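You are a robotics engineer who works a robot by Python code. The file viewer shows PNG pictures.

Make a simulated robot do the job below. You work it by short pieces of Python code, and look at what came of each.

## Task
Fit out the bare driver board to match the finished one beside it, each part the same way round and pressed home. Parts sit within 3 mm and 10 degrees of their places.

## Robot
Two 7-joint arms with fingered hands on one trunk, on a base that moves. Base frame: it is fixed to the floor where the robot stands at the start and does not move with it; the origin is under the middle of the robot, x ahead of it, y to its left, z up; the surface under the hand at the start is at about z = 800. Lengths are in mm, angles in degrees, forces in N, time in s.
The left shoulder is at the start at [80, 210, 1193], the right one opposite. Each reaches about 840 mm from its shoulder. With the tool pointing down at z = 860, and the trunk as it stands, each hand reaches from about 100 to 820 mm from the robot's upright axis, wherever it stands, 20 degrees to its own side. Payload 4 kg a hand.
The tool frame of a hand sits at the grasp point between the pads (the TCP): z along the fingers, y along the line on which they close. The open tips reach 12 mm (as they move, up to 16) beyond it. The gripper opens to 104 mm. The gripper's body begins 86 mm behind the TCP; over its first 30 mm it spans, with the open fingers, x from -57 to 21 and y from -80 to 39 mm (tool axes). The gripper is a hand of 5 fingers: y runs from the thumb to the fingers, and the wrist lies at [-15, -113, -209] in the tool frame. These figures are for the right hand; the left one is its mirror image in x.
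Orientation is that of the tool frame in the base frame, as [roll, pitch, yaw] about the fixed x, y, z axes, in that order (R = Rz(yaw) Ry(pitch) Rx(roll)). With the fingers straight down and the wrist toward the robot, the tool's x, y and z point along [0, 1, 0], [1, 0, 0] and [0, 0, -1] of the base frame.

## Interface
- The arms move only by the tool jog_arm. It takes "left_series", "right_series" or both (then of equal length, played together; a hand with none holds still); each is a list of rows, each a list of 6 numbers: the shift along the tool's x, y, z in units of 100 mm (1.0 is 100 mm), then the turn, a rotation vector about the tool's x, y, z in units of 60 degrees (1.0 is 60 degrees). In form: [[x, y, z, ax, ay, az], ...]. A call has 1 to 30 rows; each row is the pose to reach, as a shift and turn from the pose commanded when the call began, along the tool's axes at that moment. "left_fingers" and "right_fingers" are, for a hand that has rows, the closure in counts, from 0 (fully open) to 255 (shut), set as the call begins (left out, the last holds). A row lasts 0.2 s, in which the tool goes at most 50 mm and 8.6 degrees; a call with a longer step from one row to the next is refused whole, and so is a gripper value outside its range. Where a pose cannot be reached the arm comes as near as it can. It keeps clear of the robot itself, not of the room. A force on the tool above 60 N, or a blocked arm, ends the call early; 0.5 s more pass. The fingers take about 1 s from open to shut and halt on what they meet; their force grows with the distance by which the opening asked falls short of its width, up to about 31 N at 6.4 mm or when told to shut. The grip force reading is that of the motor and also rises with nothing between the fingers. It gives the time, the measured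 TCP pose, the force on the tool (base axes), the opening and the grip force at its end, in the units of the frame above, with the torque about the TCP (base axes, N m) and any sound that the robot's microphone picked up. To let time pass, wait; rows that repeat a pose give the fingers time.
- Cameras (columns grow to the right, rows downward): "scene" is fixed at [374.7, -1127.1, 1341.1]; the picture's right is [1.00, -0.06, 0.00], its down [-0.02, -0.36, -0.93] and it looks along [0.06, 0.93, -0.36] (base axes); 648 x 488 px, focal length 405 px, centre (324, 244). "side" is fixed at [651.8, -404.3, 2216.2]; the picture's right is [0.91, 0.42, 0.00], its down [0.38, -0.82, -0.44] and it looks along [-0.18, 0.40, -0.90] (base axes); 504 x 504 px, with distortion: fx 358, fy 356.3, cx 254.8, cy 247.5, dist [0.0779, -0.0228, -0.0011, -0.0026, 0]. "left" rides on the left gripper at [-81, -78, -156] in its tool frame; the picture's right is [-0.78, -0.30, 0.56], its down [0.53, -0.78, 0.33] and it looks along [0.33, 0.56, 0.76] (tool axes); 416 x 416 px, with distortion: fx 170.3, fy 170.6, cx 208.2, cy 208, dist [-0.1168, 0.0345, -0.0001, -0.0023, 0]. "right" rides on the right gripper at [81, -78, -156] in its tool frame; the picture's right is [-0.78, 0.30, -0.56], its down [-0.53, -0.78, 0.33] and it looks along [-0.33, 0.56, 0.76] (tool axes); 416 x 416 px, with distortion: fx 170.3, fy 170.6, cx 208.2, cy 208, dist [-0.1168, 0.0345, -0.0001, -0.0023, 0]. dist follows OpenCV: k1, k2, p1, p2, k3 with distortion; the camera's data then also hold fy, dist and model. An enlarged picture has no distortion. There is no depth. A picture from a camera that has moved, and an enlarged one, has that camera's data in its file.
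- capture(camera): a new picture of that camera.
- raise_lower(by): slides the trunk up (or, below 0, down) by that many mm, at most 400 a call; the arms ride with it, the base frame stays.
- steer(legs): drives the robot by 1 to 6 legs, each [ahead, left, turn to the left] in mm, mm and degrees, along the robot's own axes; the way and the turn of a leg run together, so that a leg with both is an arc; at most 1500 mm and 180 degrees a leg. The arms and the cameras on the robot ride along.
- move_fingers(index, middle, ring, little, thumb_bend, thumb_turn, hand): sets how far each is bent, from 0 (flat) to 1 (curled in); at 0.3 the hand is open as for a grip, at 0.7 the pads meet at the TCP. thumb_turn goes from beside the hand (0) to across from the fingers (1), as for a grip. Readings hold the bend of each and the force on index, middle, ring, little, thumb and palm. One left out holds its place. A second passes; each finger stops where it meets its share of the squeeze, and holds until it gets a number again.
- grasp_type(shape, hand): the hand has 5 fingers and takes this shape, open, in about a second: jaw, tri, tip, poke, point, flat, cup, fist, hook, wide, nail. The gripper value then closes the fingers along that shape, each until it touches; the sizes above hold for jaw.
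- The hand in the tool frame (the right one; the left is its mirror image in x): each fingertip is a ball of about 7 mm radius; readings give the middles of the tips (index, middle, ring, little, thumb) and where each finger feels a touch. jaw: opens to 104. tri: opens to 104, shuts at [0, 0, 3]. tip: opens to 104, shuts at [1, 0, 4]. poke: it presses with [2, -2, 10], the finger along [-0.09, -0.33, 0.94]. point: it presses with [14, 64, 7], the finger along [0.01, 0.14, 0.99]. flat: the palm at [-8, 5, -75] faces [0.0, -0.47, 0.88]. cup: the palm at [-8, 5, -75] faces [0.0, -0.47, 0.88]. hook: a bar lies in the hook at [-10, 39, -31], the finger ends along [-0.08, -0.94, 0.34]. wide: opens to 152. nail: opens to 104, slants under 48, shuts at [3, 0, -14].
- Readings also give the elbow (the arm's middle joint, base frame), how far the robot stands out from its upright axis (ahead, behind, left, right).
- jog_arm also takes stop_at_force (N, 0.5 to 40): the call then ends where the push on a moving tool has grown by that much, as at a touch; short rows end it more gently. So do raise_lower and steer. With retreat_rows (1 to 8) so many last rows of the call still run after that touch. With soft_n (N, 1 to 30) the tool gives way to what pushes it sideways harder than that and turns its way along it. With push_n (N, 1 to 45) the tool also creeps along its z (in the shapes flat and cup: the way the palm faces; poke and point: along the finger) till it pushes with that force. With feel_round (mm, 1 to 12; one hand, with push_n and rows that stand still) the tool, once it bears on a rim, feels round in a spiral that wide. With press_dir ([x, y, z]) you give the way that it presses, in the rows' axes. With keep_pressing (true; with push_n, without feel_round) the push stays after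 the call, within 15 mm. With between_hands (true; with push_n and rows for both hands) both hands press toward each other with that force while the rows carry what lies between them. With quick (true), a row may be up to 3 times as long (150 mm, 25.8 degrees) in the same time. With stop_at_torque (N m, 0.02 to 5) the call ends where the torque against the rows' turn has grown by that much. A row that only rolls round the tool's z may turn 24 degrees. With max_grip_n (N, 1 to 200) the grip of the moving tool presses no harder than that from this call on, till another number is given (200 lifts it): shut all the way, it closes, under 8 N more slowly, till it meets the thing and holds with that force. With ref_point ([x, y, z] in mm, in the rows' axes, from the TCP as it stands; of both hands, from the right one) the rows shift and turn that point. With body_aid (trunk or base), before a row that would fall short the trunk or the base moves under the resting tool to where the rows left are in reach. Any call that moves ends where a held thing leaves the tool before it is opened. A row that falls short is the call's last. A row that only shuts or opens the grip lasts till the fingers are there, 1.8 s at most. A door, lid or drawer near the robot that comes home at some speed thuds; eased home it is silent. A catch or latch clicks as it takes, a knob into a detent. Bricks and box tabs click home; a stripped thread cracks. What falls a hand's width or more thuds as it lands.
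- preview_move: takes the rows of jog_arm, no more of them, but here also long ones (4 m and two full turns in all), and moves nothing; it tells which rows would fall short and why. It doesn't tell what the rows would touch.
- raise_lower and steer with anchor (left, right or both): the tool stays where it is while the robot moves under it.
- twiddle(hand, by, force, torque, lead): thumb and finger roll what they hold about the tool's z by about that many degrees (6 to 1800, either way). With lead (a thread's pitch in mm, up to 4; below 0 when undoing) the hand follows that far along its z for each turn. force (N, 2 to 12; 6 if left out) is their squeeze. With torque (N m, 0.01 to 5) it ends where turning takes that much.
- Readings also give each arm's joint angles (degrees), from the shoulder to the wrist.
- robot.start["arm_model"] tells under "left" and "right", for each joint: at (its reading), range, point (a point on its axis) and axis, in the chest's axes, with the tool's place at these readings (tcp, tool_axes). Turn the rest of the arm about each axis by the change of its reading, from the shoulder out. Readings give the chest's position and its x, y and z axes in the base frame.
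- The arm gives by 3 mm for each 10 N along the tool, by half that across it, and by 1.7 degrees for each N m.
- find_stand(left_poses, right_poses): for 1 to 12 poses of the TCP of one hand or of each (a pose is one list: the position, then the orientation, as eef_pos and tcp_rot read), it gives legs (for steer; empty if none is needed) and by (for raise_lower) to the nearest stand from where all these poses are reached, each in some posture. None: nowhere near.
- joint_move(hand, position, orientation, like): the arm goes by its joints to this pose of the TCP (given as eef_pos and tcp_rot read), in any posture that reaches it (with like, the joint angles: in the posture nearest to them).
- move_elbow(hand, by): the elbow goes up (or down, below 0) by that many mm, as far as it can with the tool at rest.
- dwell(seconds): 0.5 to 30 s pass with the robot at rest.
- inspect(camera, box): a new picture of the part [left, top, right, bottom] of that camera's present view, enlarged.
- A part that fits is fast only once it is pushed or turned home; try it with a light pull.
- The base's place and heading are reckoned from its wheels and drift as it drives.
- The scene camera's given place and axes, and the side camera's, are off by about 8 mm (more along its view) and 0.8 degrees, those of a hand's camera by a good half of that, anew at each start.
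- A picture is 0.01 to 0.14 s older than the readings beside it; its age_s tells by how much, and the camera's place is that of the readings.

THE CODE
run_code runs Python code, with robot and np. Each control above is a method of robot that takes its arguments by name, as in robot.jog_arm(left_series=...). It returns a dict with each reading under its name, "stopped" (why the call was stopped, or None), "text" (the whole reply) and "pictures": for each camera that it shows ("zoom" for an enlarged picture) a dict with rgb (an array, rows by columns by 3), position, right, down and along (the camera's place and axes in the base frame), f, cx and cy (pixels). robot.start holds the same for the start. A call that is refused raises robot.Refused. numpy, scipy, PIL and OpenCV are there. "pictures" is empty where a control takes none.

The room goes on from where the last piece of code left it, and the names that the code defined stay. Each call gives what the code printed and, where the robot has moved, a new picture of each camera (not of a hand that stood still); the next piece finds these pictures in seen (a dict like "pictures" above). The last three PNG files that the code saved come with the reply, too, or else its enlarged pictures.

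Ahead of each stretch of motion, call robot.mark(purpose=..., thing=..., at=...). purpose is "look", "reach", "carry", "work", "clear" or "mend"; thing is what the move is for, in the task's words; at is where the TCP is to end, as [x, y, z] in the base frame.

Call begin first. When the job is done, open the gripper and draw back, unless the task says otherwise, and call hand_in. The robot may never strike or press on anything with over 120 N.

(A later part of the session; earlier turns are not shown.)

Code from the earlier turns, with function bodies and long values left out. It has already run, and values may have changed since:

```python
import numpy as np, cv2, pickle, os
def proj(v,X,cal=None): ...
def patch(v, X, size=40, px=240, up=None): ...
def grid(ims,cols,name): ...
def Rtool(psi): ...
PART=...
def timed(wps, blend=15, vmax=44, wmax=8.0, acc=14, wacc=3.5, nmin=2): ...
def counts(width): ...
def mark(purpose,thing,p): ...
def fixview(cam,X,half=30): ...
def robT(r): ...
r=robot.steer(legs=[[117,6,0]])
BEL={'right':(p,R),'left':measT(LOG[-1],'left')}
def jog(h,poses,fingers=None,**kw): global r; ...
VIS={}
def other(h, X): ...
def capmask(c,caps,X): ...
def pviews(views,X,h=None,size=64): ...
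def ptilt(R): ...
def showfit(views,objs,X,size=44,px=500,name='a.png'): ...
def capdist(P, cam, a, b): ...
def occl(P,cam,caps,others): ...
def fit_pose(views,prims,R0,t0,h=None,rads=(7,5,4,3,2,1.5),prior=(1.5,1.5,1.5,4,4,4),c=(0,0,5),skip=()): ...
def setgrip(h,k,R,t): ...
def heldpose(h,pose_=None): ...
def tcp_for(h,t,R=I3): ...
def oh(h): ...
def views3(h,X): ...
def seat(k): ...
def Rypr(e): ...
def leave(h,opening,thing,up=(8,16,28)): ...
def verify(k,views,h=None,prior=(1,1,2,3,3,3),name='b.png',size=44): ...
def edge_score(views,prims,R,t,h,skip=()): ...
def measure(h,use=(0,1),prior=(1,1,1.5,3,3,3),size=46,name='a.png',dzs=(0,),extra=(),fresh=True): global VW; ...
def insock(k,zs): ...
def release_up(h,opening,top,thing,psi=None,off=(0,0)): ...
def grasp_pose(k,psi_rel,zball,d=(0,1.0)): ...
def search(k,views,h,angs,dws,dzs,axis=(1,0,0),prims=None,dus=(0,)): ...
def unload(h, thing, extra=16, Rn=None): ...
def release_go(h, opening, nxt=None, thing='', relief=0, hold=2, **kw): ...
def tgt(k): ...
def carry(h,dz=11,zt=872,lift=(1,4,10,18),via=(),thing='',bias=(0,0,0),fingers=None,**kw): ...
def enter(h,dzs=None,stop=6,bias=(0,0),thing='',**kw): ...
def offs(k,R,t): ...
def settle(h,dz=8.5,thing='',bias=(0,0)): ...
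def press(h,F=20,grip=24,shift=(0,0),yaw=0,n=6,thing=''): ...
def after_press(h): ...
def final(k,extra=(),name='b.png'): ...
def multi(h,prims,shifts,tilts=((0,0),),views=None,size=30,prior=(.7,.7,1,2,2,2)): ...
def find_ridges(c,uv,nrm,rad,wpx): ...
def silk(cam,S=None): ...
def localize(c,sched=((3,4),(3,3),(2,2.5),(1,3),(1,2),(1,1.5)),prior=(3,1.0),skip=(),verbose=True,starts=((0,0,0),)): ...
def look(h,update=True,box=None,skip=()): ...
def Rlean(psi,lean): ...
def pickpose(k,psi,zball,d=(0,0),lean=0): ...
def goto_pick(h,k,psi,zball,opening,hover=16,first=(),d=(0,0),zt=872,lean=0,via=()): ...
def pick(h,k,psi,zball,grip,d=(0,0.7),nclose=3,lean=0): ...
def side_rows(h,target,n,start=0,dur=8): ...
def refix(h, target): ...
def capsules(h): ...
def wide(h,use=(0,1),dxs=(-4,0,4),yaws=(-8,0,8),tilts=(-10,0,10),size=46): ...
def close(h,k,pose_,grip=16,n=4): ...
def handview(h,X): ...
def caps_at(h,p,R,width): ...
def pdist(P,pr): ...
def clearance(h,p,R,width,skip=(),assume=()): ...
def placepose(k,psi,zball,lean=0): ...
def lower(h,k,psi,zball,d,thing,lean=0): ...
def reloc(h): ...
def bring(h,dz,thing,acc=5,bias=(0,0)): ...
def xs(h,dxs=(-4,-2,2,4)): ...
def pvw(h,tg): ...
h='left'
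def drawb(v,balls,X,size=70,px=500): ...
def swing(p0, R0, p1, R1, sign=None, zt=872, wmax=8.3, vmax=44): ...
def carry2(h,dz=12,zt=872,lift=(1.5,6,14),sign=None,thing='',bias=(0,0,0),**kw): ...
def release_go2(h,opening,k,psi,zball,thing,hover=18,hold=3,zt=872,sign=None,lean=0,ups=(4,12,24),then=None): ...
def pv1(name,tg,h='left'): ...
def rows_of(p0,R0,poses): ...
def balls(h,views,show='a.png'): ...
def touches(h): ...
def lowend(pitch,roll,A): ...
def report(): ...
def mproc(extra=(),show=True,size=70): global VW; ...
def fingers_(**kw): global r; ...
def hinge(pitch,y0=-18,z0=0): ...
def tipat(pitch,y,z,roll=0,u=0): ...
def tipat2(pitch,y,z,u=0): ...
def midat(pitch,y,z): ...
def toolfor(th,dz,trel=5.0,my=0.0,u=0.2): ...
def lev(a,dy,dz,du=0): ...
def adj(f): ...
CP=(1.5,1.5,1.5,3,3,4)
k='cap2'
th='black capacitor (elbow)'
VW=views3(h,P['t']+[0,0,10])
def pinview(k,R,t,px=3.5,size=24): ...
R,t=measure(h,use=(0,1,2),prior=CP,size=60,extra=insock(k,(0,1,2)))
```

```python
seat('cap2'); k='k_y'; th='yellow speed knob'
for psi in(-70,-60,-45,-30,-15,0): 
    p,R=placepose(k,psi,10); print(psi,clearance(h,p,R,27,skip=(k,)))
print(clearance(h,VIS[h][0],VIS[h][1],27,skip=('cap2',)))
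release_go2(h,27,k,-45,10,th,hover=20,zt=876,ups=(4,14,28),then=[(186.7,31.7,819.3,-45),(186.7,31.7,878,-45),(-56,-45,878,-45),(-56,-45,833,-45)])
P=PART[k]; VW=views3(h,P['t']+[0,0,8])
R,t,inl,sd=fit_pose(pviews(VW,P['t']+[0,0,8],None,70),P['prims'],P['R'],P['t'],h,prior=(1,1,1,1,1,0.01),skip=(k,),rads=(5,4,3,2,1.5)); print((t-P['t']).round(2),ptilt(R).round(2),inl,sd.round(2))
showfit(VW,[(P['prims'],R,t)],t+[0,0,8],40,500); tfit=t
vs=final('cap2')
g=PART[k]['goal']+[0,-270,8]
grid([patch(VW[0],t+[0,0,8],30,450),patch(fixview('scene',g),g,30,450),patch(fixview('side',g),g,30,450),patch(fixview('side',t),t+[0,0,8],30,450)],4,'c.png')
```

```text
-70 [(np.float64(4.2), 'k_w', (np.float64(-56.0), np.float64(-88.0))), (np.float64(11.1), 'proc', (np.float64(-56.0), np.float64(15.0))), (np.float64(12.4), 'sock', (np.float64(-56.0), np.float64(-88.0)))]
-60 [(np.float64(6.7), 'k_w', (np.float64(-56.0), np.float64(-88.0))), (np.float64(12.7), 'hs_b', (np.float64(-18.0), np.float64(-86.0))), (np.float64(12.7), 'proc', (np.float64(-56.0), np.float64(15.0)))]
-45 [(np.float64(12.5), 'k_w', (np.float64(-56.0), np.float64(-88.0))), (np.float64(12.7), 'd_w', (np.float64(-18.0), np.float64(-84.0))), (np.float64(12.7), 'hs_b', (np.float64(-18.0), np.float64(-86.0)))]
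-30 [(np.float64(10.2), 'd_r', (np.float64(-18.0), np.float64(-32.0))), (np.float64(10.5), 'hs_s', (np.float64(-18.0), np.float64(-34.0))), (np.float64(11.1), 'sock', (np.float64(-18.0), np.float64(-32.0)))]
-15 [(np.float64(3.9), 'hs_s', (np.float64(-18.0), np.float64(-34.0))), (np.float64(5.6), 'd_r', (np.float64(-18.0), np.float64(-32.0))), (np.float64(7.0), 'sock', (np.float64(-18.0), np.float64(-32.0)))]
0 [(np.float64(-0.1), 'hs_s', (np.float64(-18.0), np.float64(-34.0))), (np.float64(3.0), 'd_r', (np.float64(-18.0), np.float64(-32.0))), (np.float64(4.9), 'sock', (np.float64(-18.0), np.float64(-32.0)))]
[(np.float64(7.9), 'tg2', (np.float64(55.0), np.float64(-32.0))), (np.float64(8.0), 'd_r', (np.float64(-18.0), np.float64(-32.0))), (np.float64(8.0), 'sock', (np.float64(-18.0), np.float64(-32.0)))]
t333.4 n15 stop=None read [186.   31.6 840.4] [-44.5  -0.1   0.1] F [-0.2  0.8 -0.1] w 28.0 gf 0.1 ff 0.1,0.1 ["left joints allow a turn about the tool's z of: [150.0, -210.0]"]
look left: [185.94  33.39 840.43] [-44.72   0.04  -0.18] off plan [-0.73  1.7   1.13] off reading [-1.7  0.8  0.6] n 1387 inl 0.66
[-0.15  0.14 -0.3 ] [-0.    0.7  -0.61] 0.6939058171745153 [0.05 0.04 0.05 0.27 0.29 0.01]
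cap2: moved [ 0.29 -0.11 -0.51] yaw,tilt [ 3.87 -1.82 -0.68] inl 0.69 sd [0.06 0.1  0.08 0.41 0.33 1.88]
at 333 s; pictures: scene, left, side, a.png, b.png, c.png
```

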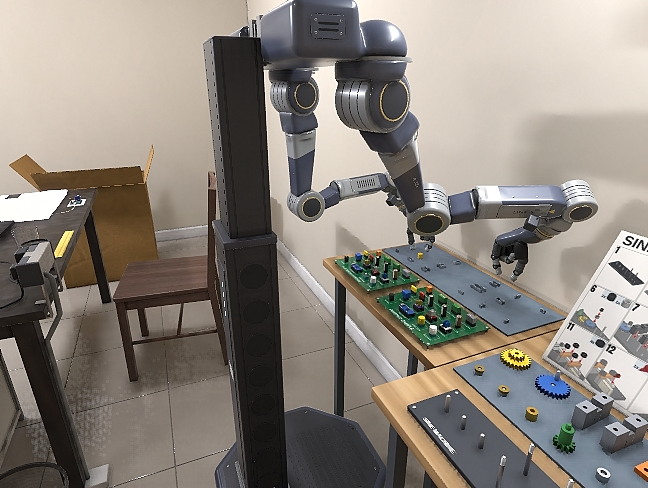

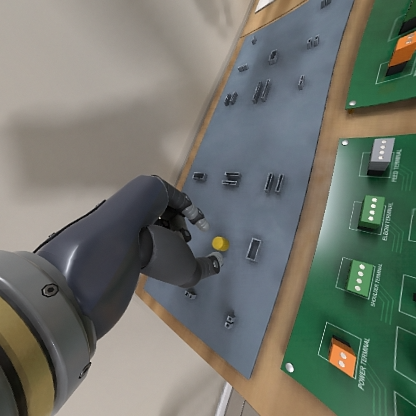

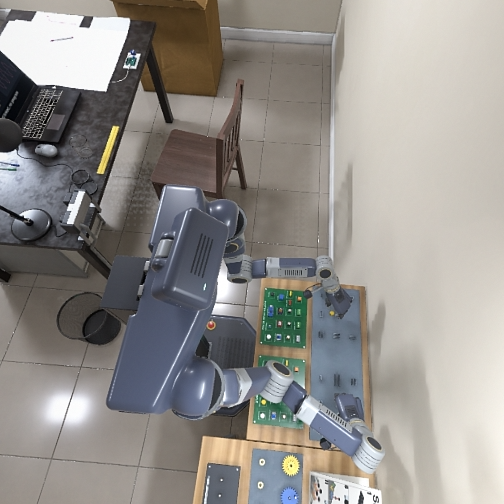

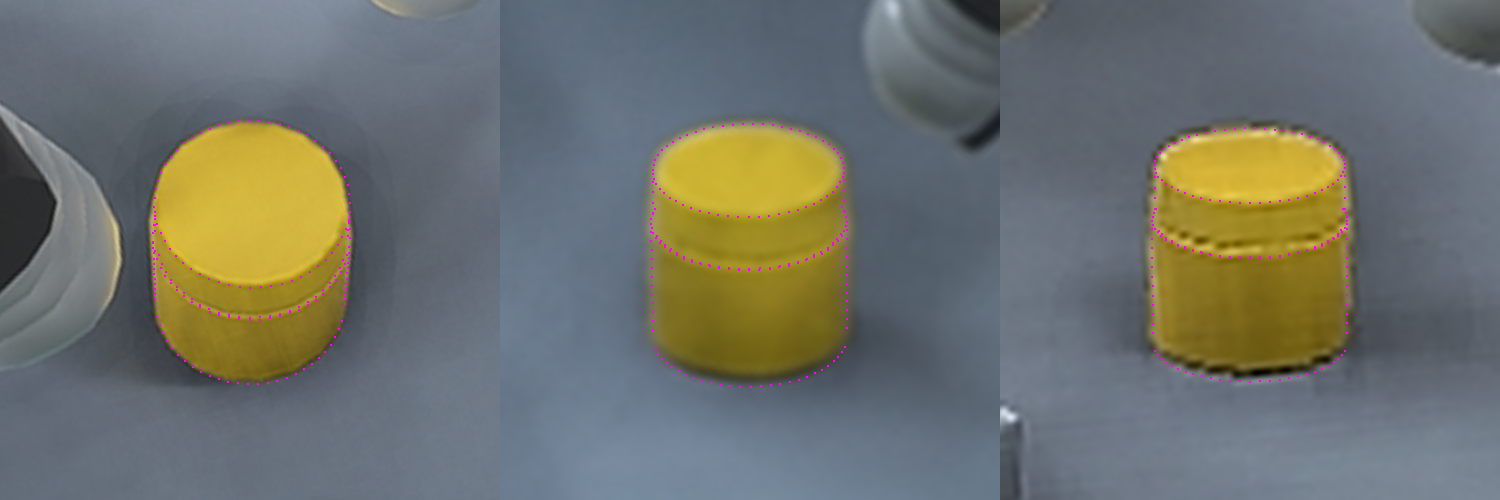

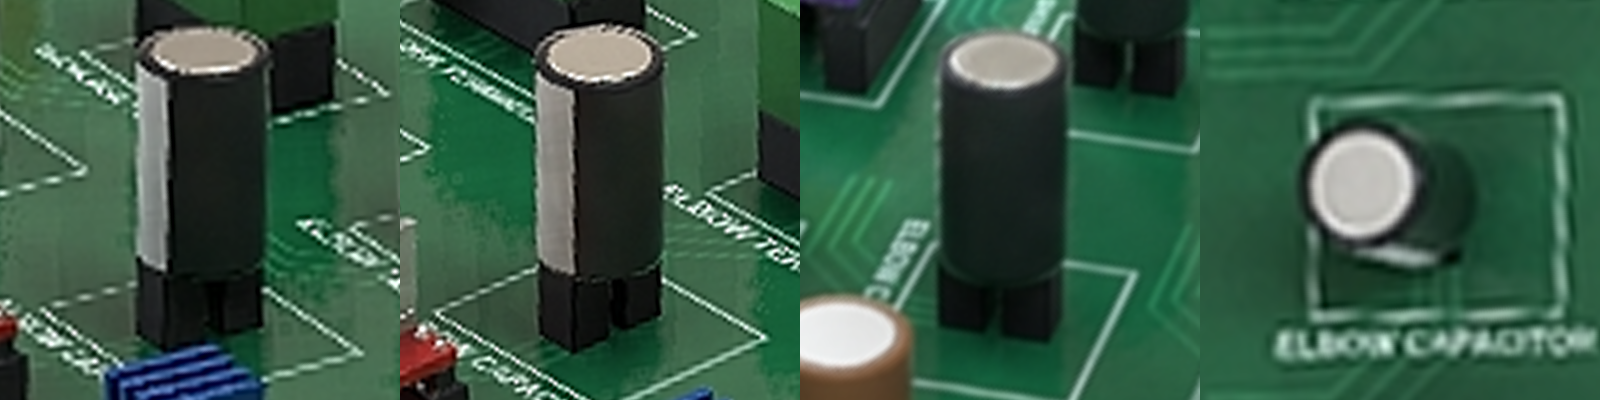

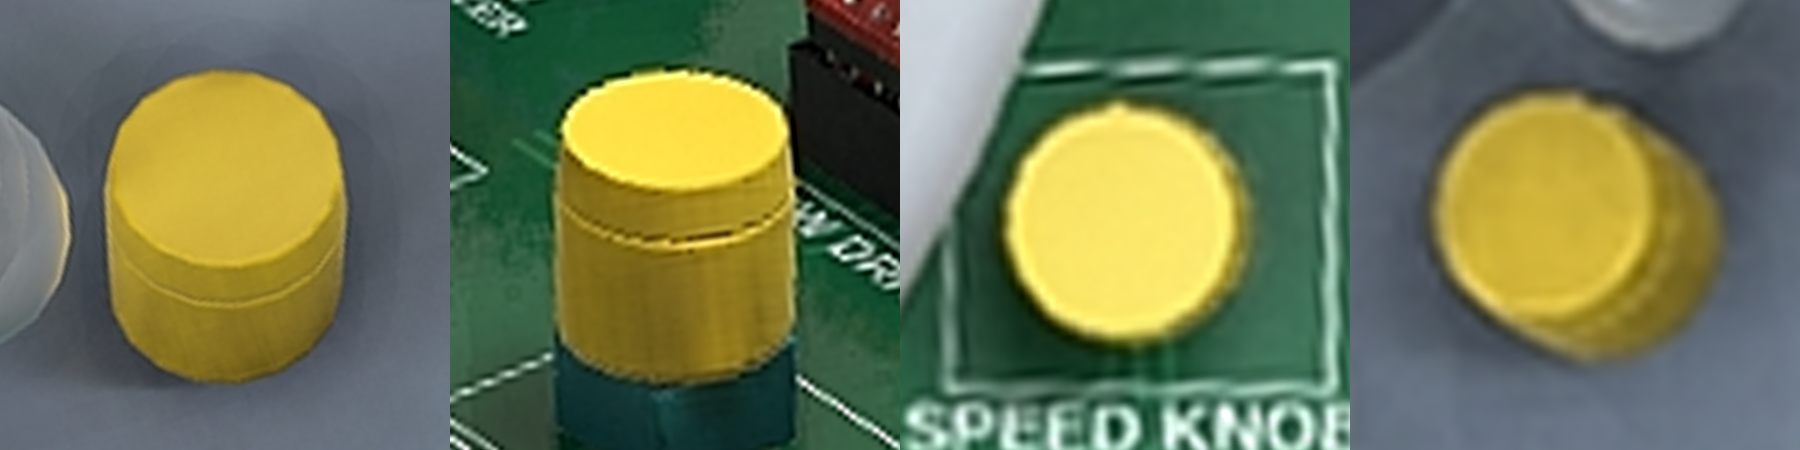

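```python
PART[k]['t']=PART[k]['t']+[-0.15,0.14,0]
KP=(1.5,1.5,1.5,3,3,0.01)
pg,Rg=lower(h,k,-45,10.3,(0,0.3),th)
e=VIS[h][1].T@(PART[k]['t']-VIS[h][0])
if abs(e[0])<1.2 and abs(e[1])<2:
    close(h,k,(pg,Rg),13)
    R,t=measure(h,use=(0,1,2),prior=KP,size=50)
```

```text
t334.5 n4 stop=None read [185.4  29.6 819.5] [-44.5  -0.1   0.1] F [1.1 0.9 0.4] w 28.0 gf 0.1 ff 0.0,0.1 ["left joints allow a turn about the tool's z of: [140.0, -200.0]"]
look left: [186.42  31.15 818.08] [-44.72   0.03  -0.17] off plan [-0.31 -0.46 -1.52] off reading [-0.7  0.5 -0.8] n 1080 inl 0.68
part in tool [ 0.58 -0.4  12.18] [0.1, 21.3, 4.1] [-0.1, -20.6, 2.8]
t335.8 n4 stop=None read [186.   29.9 821.4] [-45.   -0.1  -0.1] F [-0.4  0.1  0. ] w 14.4 gf 12.9 ff 10.3,10.5 ["left joints allow a turn about the tool's z of: [140.0, -200.0]"]
look left: [187.04  31.13 820.27] [-45.23   0.07  -0.2 ] off plan [ 0.31 -0.49  0.67] off reading [-0.7  0.2 -0.5] n 1102 inl 0.67
[-1.4, 11.4, 4.0] [-0.1, -12.8, 2.2] [[-0.9, 8.5, 4.4], None, None, None, [0.4, -7.6, 2.7]]
k_y: off goal [243.03  75.92 -14.5 ] yaw,tilt [0.   0.82 0.27] score 0.74 inl 0.72 in tool [-0.1   0.16 14.36] change [-0.27  1.   -0.01]
at 336 s; pictures: scene, left, side, a.png
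```

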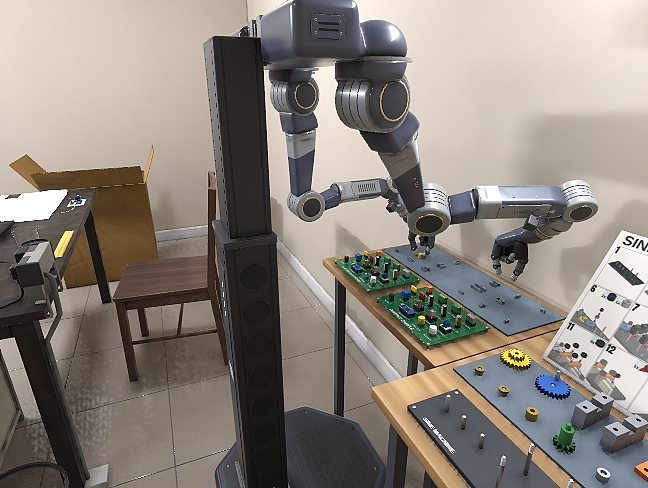

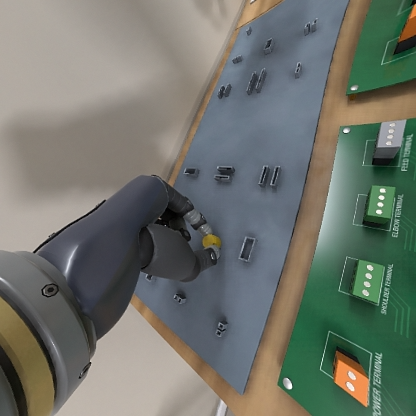

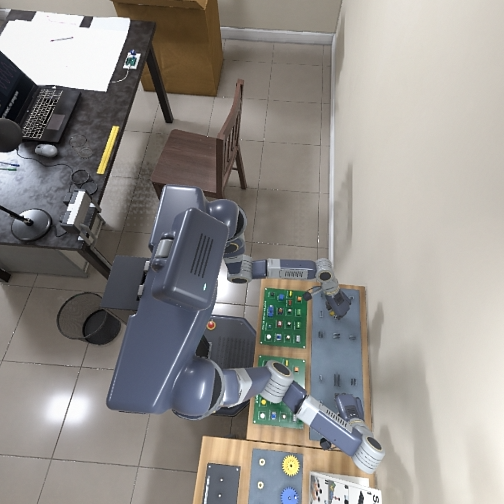

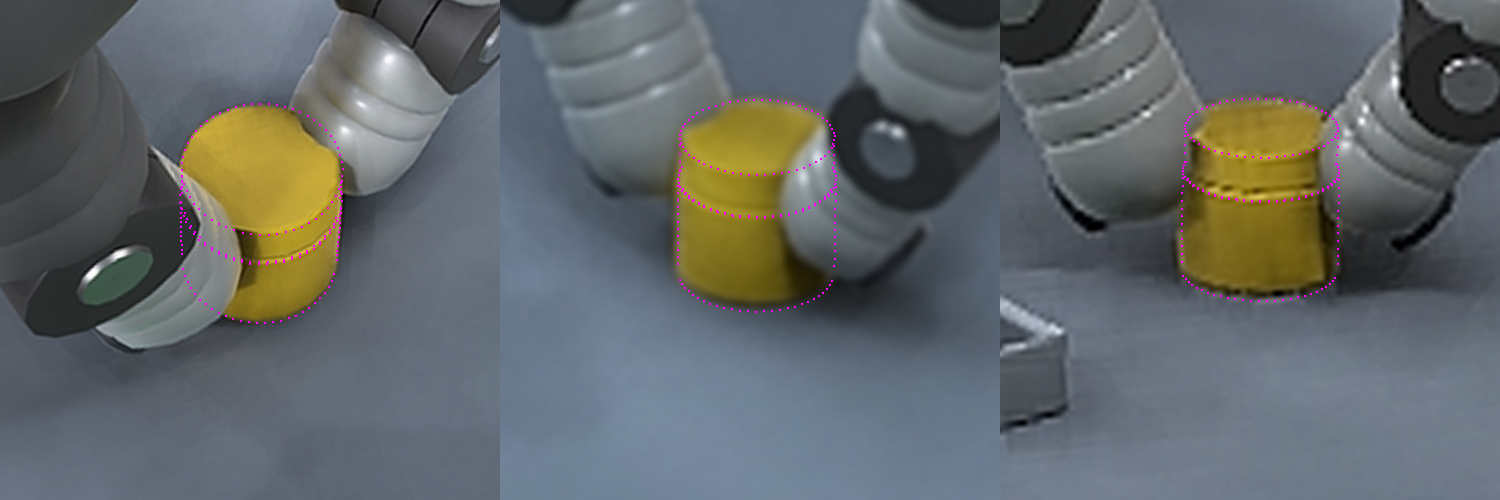

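```python
carry2(h,14.5,zt=880,lift=(2,10,24),thing=th)
R,t=measure(h,use=(0,1,2),prior=KP,size=56,extra=xs(h))
```

```text
t339.0 n14 stop=None read [-57.7 -45.6 850. ] [-45.4  -0.6  -0.2] F [-0.1 -0.4 -0.3] w 14.1 gf 12.4 ff 10.8,10.7 ["left joints allow a turn about the tool's z of: [100.0, -20.0]"]
look left: [-56.57 -43.7  850.04] [-45.55  -0.37  -0.4 ] off plan [-0.51  0.88  0.78] off reading [-0.5  0.9  0.6] n 3805 inl 0.73
[-2.2, 13.2, 3.0] [-2.0, -11.5, 1.9]
k_y: off goal [-1.28 -0.46 14.99] yaw,tilt [-0.32  0.27  1.49] score 0.67 inl 0.60 in tool [-1.63  0.65 14.67] change [-1.53  0.5   0.3 ]
at 339 s; pictures: scene, left, side, a.png
```

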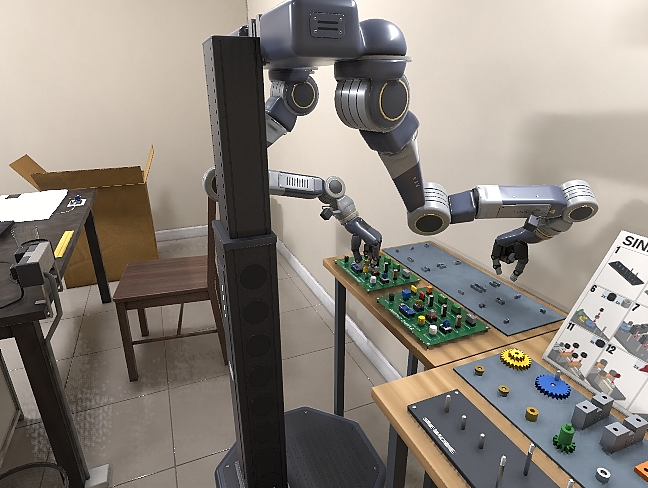

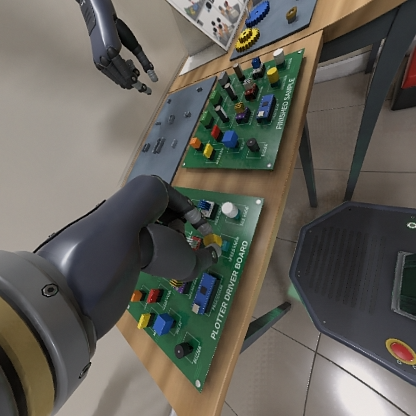

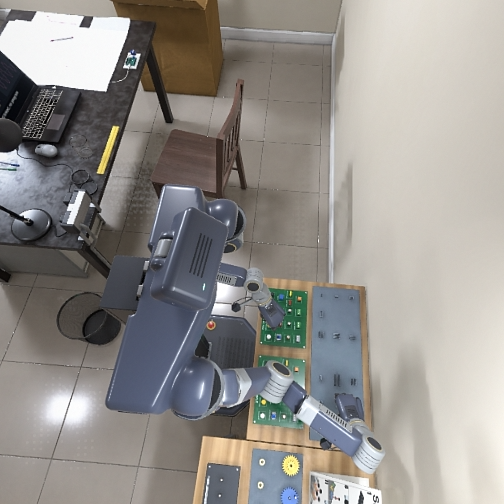

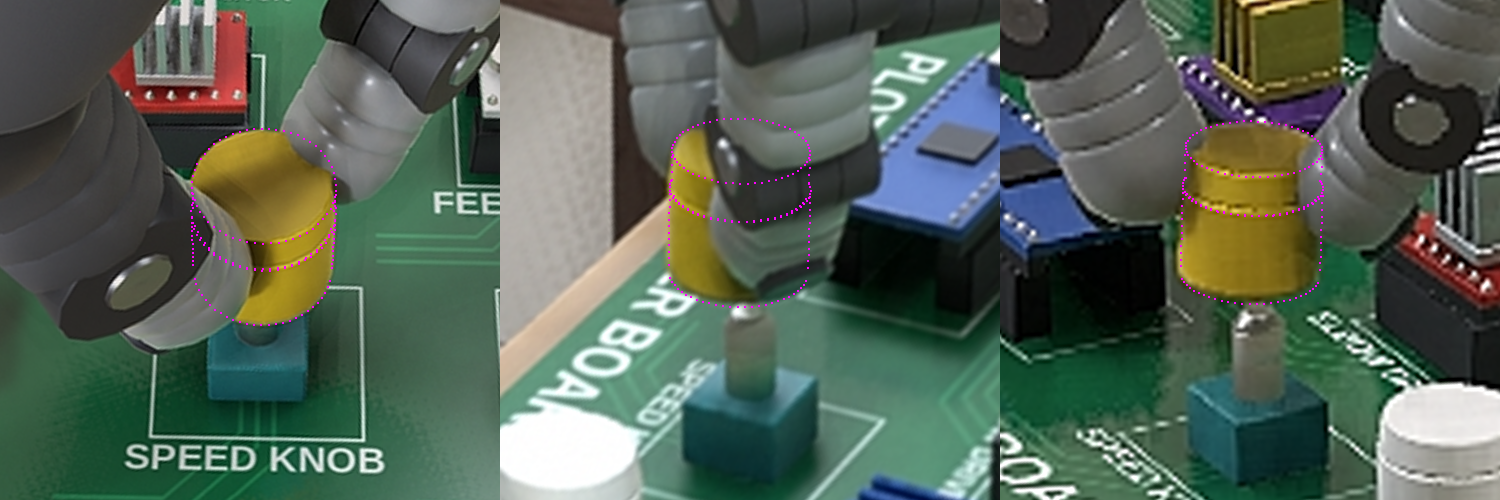

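```python
enter(h,dzs=[13.6,12,10.5,9,7.5,6,4.5],stop=5,thing=th)
R,t=measure(h,use=(0,1,2),prior=KP,size=56,extra=insock(k,(5,6.5,8,10)))
```

```text
t340.7 n7 stop=None read [-57.  -45.3 841. ] [-44.8  -1.8   0.3] F [-0.4 -0.2  0.1] w 13.7 gf 13.1 ff 11.0,11.0 ["left joints allow a turn about the tool's z of: [100.0, -10.0]"]
look left: [-56.23 -43.6  838.5 ] [-45.05  -1.68   0.11] off plan [-0.55 -0.43 -1.06] off reading [-0.9  0.7 -1.9] n 3456 inl 0.72
k_y: off goal [-0.48 -0.31  3.78] yaw,tilt [-0.01 -1.04  1.09] score 0.67 inl 0.66 in tool [-1.4   0.61 14.33] change [ 0.23 -0.05 -0.33]
at 341 s; pictures: scene, left, side, a.png
```

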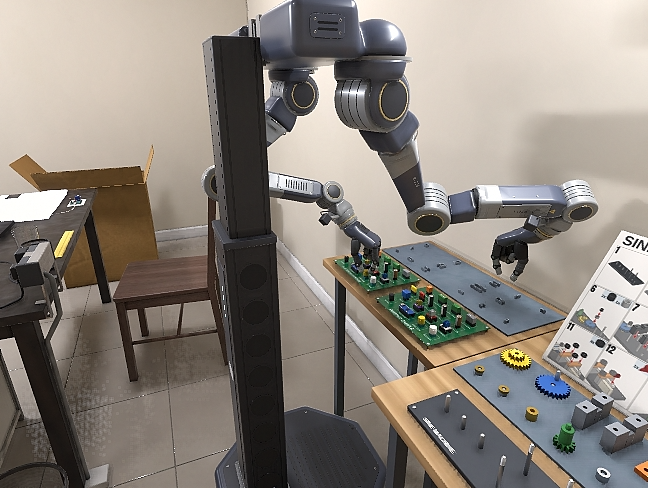

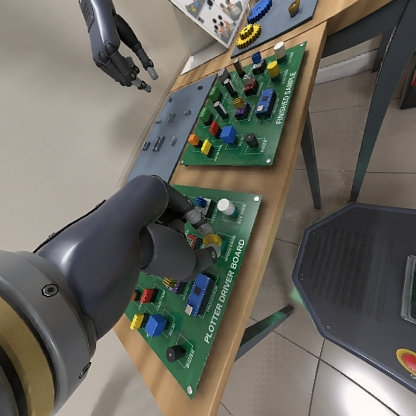

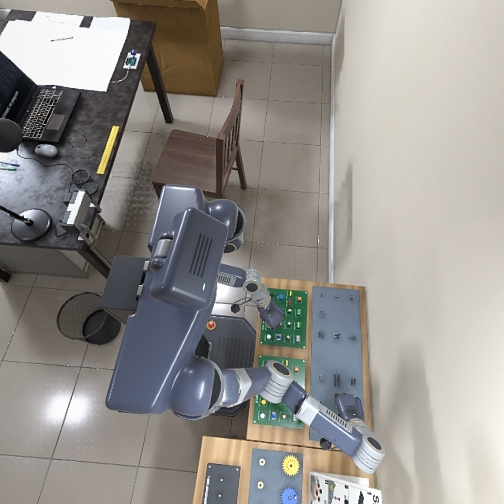

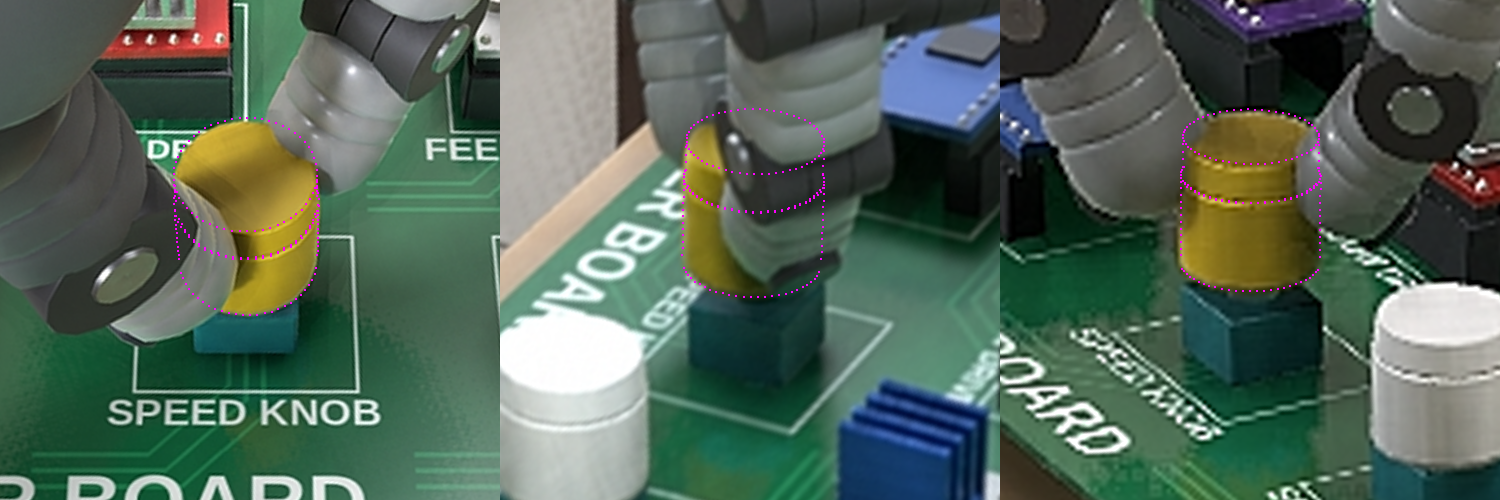

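```python
press(h,18,22,(-0.2,0.9),0,n=7,thing=th)
print(r.get('heard'))
R,t=measure(h,use=(0,1,2),prior=KP,size=56,extra=insock(k,(0,1,2)))
```

```text
t342.4 n7 stop=None read [-57.4 -44.1 831.8] [-44.7  -2.3   0.4] F [-1.6  0.6 17.8] w 13.0 gf 22.1 ff 21.8,24.7 ["left joints allow a turn about the tool's z of: [110.0, -20.0]", 'heard: snap']
look left: [-55.28 -42.87 830.74] [-44.96  -2.2    0.23] off plan [ 0.6  -0.59 -8.81] off reading [ 0.4  0.2 -0.5] n 3136 inl 0.74
snap
k_y: off goal [ 0.22 -0.03 -0.4 ] yaw,tilt [ 0.08 -0.13 -0.8 ] score 0.68 inl 0.59 in tool [-1.93  0.76 10.77] change [-0.52  0.15 -3.56]
at 342 s; pictures: scene, left, side, a.png
```

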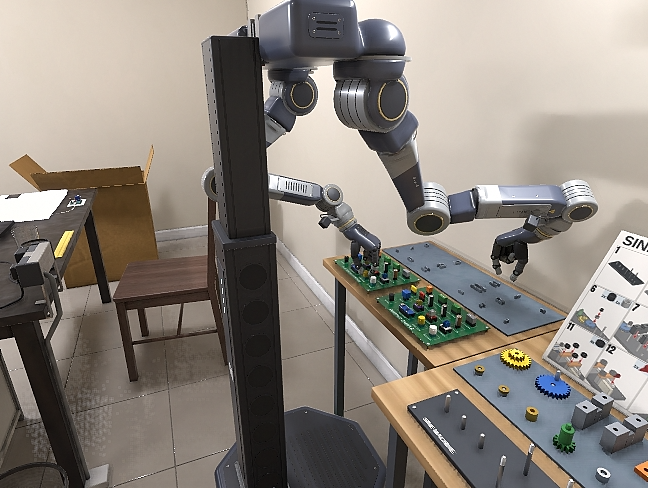

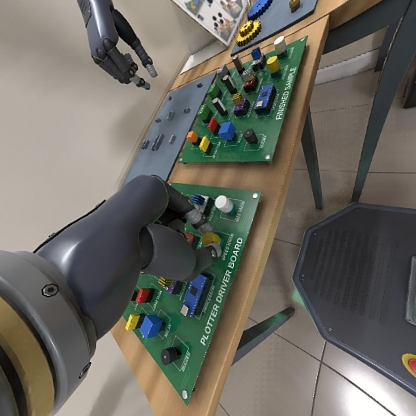

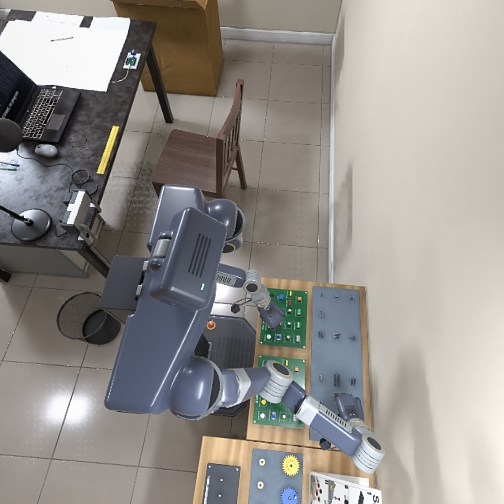

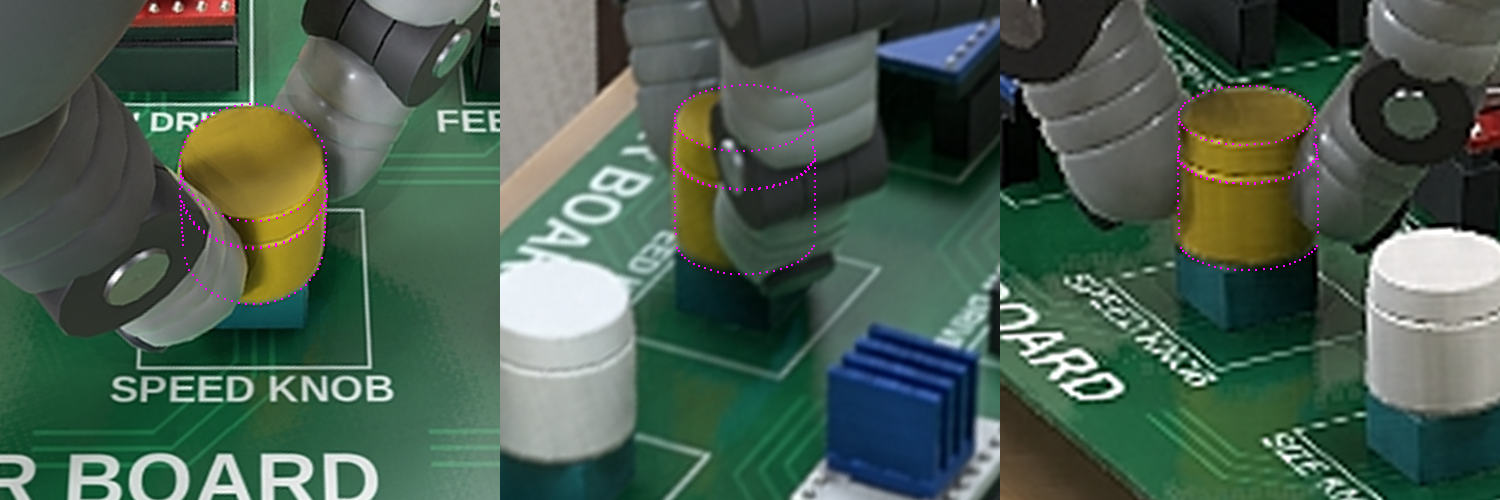

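```python
seat('k_y')
rel=after_press(h); p,R=BEL[h]
first=[(p+[0,0,rel],R)]*3+[(p+[0,0,rel+a],R) for a in(4,14,30,50)]
pe=np.array([135,95,935.]); Re=Rtool(-45)
second=timed([first[-1],(first[-1][0]+[15,10,35],Re),(pe,Re)],blend=25)
print(len(second), robot.preview_move(left_series=rows_of(*BEL[h],[first[-1]]+second[1::2]+[second[-1]]))['text'].split('\n')[0])
mark('clear',th,first[-1][0]); jog(h,first,fingers=counts(27))
mark('clear',th,pe); jog(h,second,fingers=0); look(h)
vs=final('k_y')
```

```text
9 every row is in reach
t344.3 n7 stop=None read [-56.7 -44.4 884.1] [-44.8  -1.9   0.3] F [-0.   0.5  0.5] w 28.7 gf 0.1 ff 0.1,0.0 ["left joints allow a turn about the tool's z of: [90.0, -10.0]"]
t346.4 n9 stop=None read [134.1  94.  937.1] [-44.9  -0.5  -0.1] F [-0.   0.5  0.2] w 98.2 gf 0.1 ff 0.0,0.1 ["left joints allow a turn about the tool's z of: [170.0, -130.0]"]
look left: [135.16  95.37 937.09] [-45.04  -0.43  -0.06] off plan [0.16 0.37 2.09] off reading [-0.6  0.4  0.6] n 3068 inl 0.68
k_y: moved [ 0.16  0.31 -0.02] yaw,tilt [-0.    0.84 -0.47] inl 0.68 sd [0.05 0.08 0.06 0.39 0.33 3.  ]
at 367 s; pictures: scene, left, side, b.png
```

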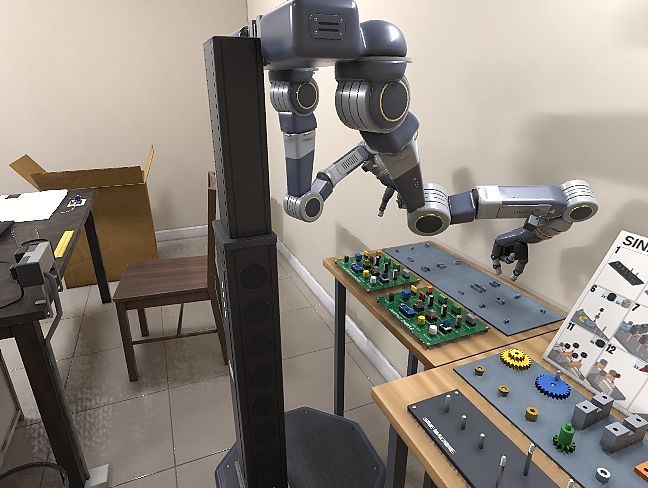

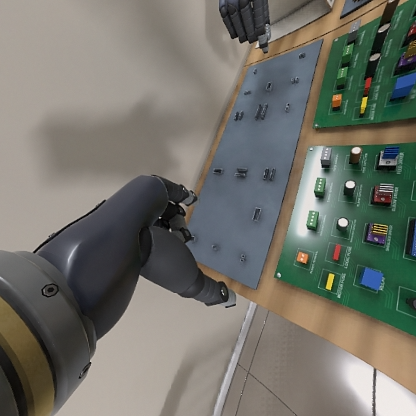

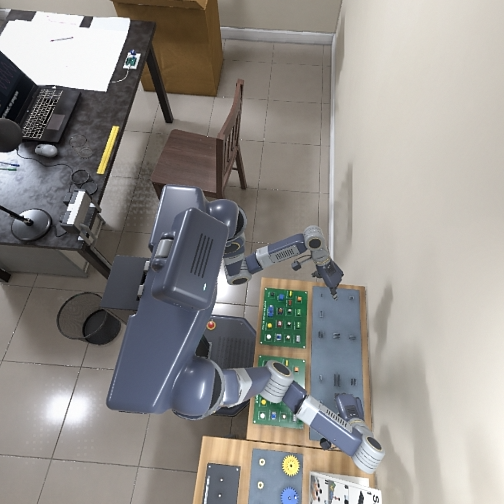

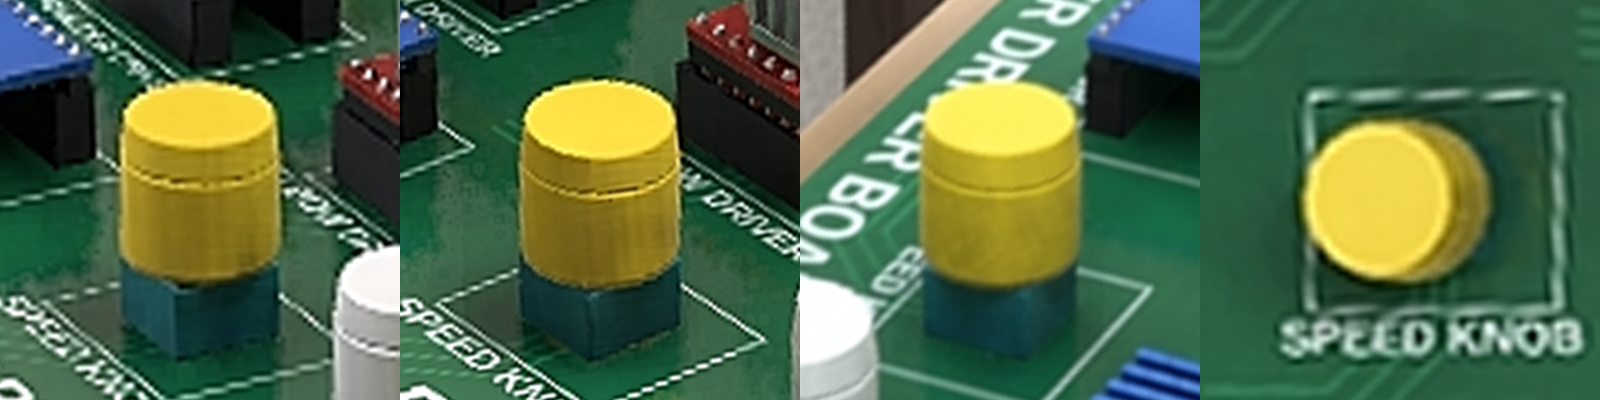

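```python
keys=list(PART.keys()); print(keys)
rv_=reloc('right'); A=[];B=[]
for kk in keys:
    P=PART[kk]; g=P['t']
    s1=fixview('scene',g); s2=fixview('scene',g+[0,-270,0]); sd_=fixview('side',g)
    vs=[rv_,s1,sd_]
    try:
        R,t,inl,sd=fit_pose(pviews(vs,g+[0,0,5],None,68),P.get('full',P['prims']),P['R'],P['t'],None,prior=(1,1,2,3,3,3),skip=(kk,),rads=(5,4,3,2,1.5))
        print(f"{kk:8s} {P['state']} at {g.round(1)} a={P.get('a')} off {(t-g).round(1)} yaw,tilt {ptilt(R@P['R'].T).round(1)} inl {inl:.2f}")
    except Exception as e: print(kk,'fit failed',e)
    a=patch(s1,g+[0,0,6],44,300)['rgb'].copy(); b=patch(s2,g+[0,-270,6],44,300)['rgb'].copy()
    cv2.putText(a,kk,(4,18),0,0.6,(255,255,0),2); cv2.putText(b,'sample',(4,18),0,0.6,(255,255,0),2)
    A+= [a,b]
grid(A[:18],6,'a.png'); grid(A[18:],6,'b.png')
```

```text
['power', 'cap2', 'cap1', 'cap3', 'tg1', 'tg2', 't_fe', 'fuse_r', 'fuse_y', 'relay', 'buzzer', 'd_w', 'd_r', 'd_p', 'proc', 'hs_g', 'hs_b', 'hs_s', 'k_y', 'k_w']
power    done at [ 55.   75.  820.5] a=0 off [ 0.2  0.4 -0.5] yaw,tilt [-1.2  0.9 -0.8] inl 0.78
cap2     done at [ 18.  -32.  820.5] a=0 off [ 0.2 -0.4 -0.2] yaw,tilt [ 2.8 -1.4  0.4] inl 0.60
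cap1     done at [ 18.   20.  820.5] a=0 off [ 0.5 -0.  -0.2] yaw,tilt [ 2.4 -0.7  0. ] inl 0.54
cap3     done at [ 18.  -84.  820.5] a=0 off [ 0.1 -0.4 -0.1] yaw,tilt [ 0.2 -1.3  0.3] inl 0.65
tg1      done at [ 55.   20.  820.5] a=0 off [ 0.3  0.3 -0.3] yaw,tilt [-0.8  0.8 -1.6] inl 0.80
tg2      done at [ 55.  -32.  820.5] a=0 off [ 0.2  0.4 -0.3] yaw,tilt [-1.6  0.8 -0.6] inl 0.78
t_fe     done at [ 55.  -84.  820.5] a=0 off [ 0.1 -0.1 -0.3] yaw,tilt [-1.4  0.9  0.1] inl 0.82
fuse_r   done at [ 18.   56.  820.5] a=0 off [ 0.1  0.3 -0.6] yaw,tilt [-0.6 -0.3 -0.4] inl 0.71
fuse_y   done at [ 18.   93.  820.5] a=0 off [ 0.   0.2 -0.7] yaw,tilt [-0.1  0.3 -0.2] inl 0.88
relay    done at [-18.   75.  820.5] a=0 off [ 0.1  0.2 -0. ] yaw,tilt [ 1.   0.7 -2.3] inl 0.81
buzzer   done at [-56.   85.  820.5] a=0 off [ 0.4  0.1 -0.6] yaw,tilt [-0.  -0.3 -0.2] inl 0.69
d_w      done at [-18.  -84.  820.5] a=0 off [ 0.  -0.2 -0.6] yaw,tilt [0.7 0.4 0.8] inl 0.77
d_r      done at [-18.  -32.  820.5] a=0 off [ 0.1  0.3 -0.7] yaw,tilt [ 1.8  0.7 -0.2] inl 0.82
d_p      done at [-18.   20.  820.5] a=0 off [-0.   0.3 -0.7] yaw,tilt [-0.6  0.9 -0.5] inl 0.82
proc     done at [-56.   15.  820.5] a=0 off [-0.1  0.6 -0.5] yaw,tilt [-0.2  0.3  0.5] inl 0.86
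hs_g     done at [-18.   18.  825.9] a=0 off [-0.1  0.3 -0.2] yaw,tilt [ 1.4  1.1 -0.1] inl 0.78
hs_b     done at [-18.  -86.  825.9] a=0 off [ 0.2 -0.1 -0.1] yaw,tilt [-2.2  0.8  0.3] inl 0.68
hs_s     done at [-18.  -34.  825.9] a=0 off [ 0.1  0.4 -0.2] yaw,tilt [0.1 0.9 0. ] inl 0.79
k_y      done at [-56.  -45.  820.4] a=0 off [ 0.2  0.3 -0. ] yaw,tilt [-0.   0.9 -0.4] inl 0.67
k_w      done at [-56.  -88.  820.4] a=0 off [-0.1  0.3 -0. ] yaw,tilt [-0.   1.1  0.5] inl 0.60
at 411 s; pictures: a.png, b.png
```

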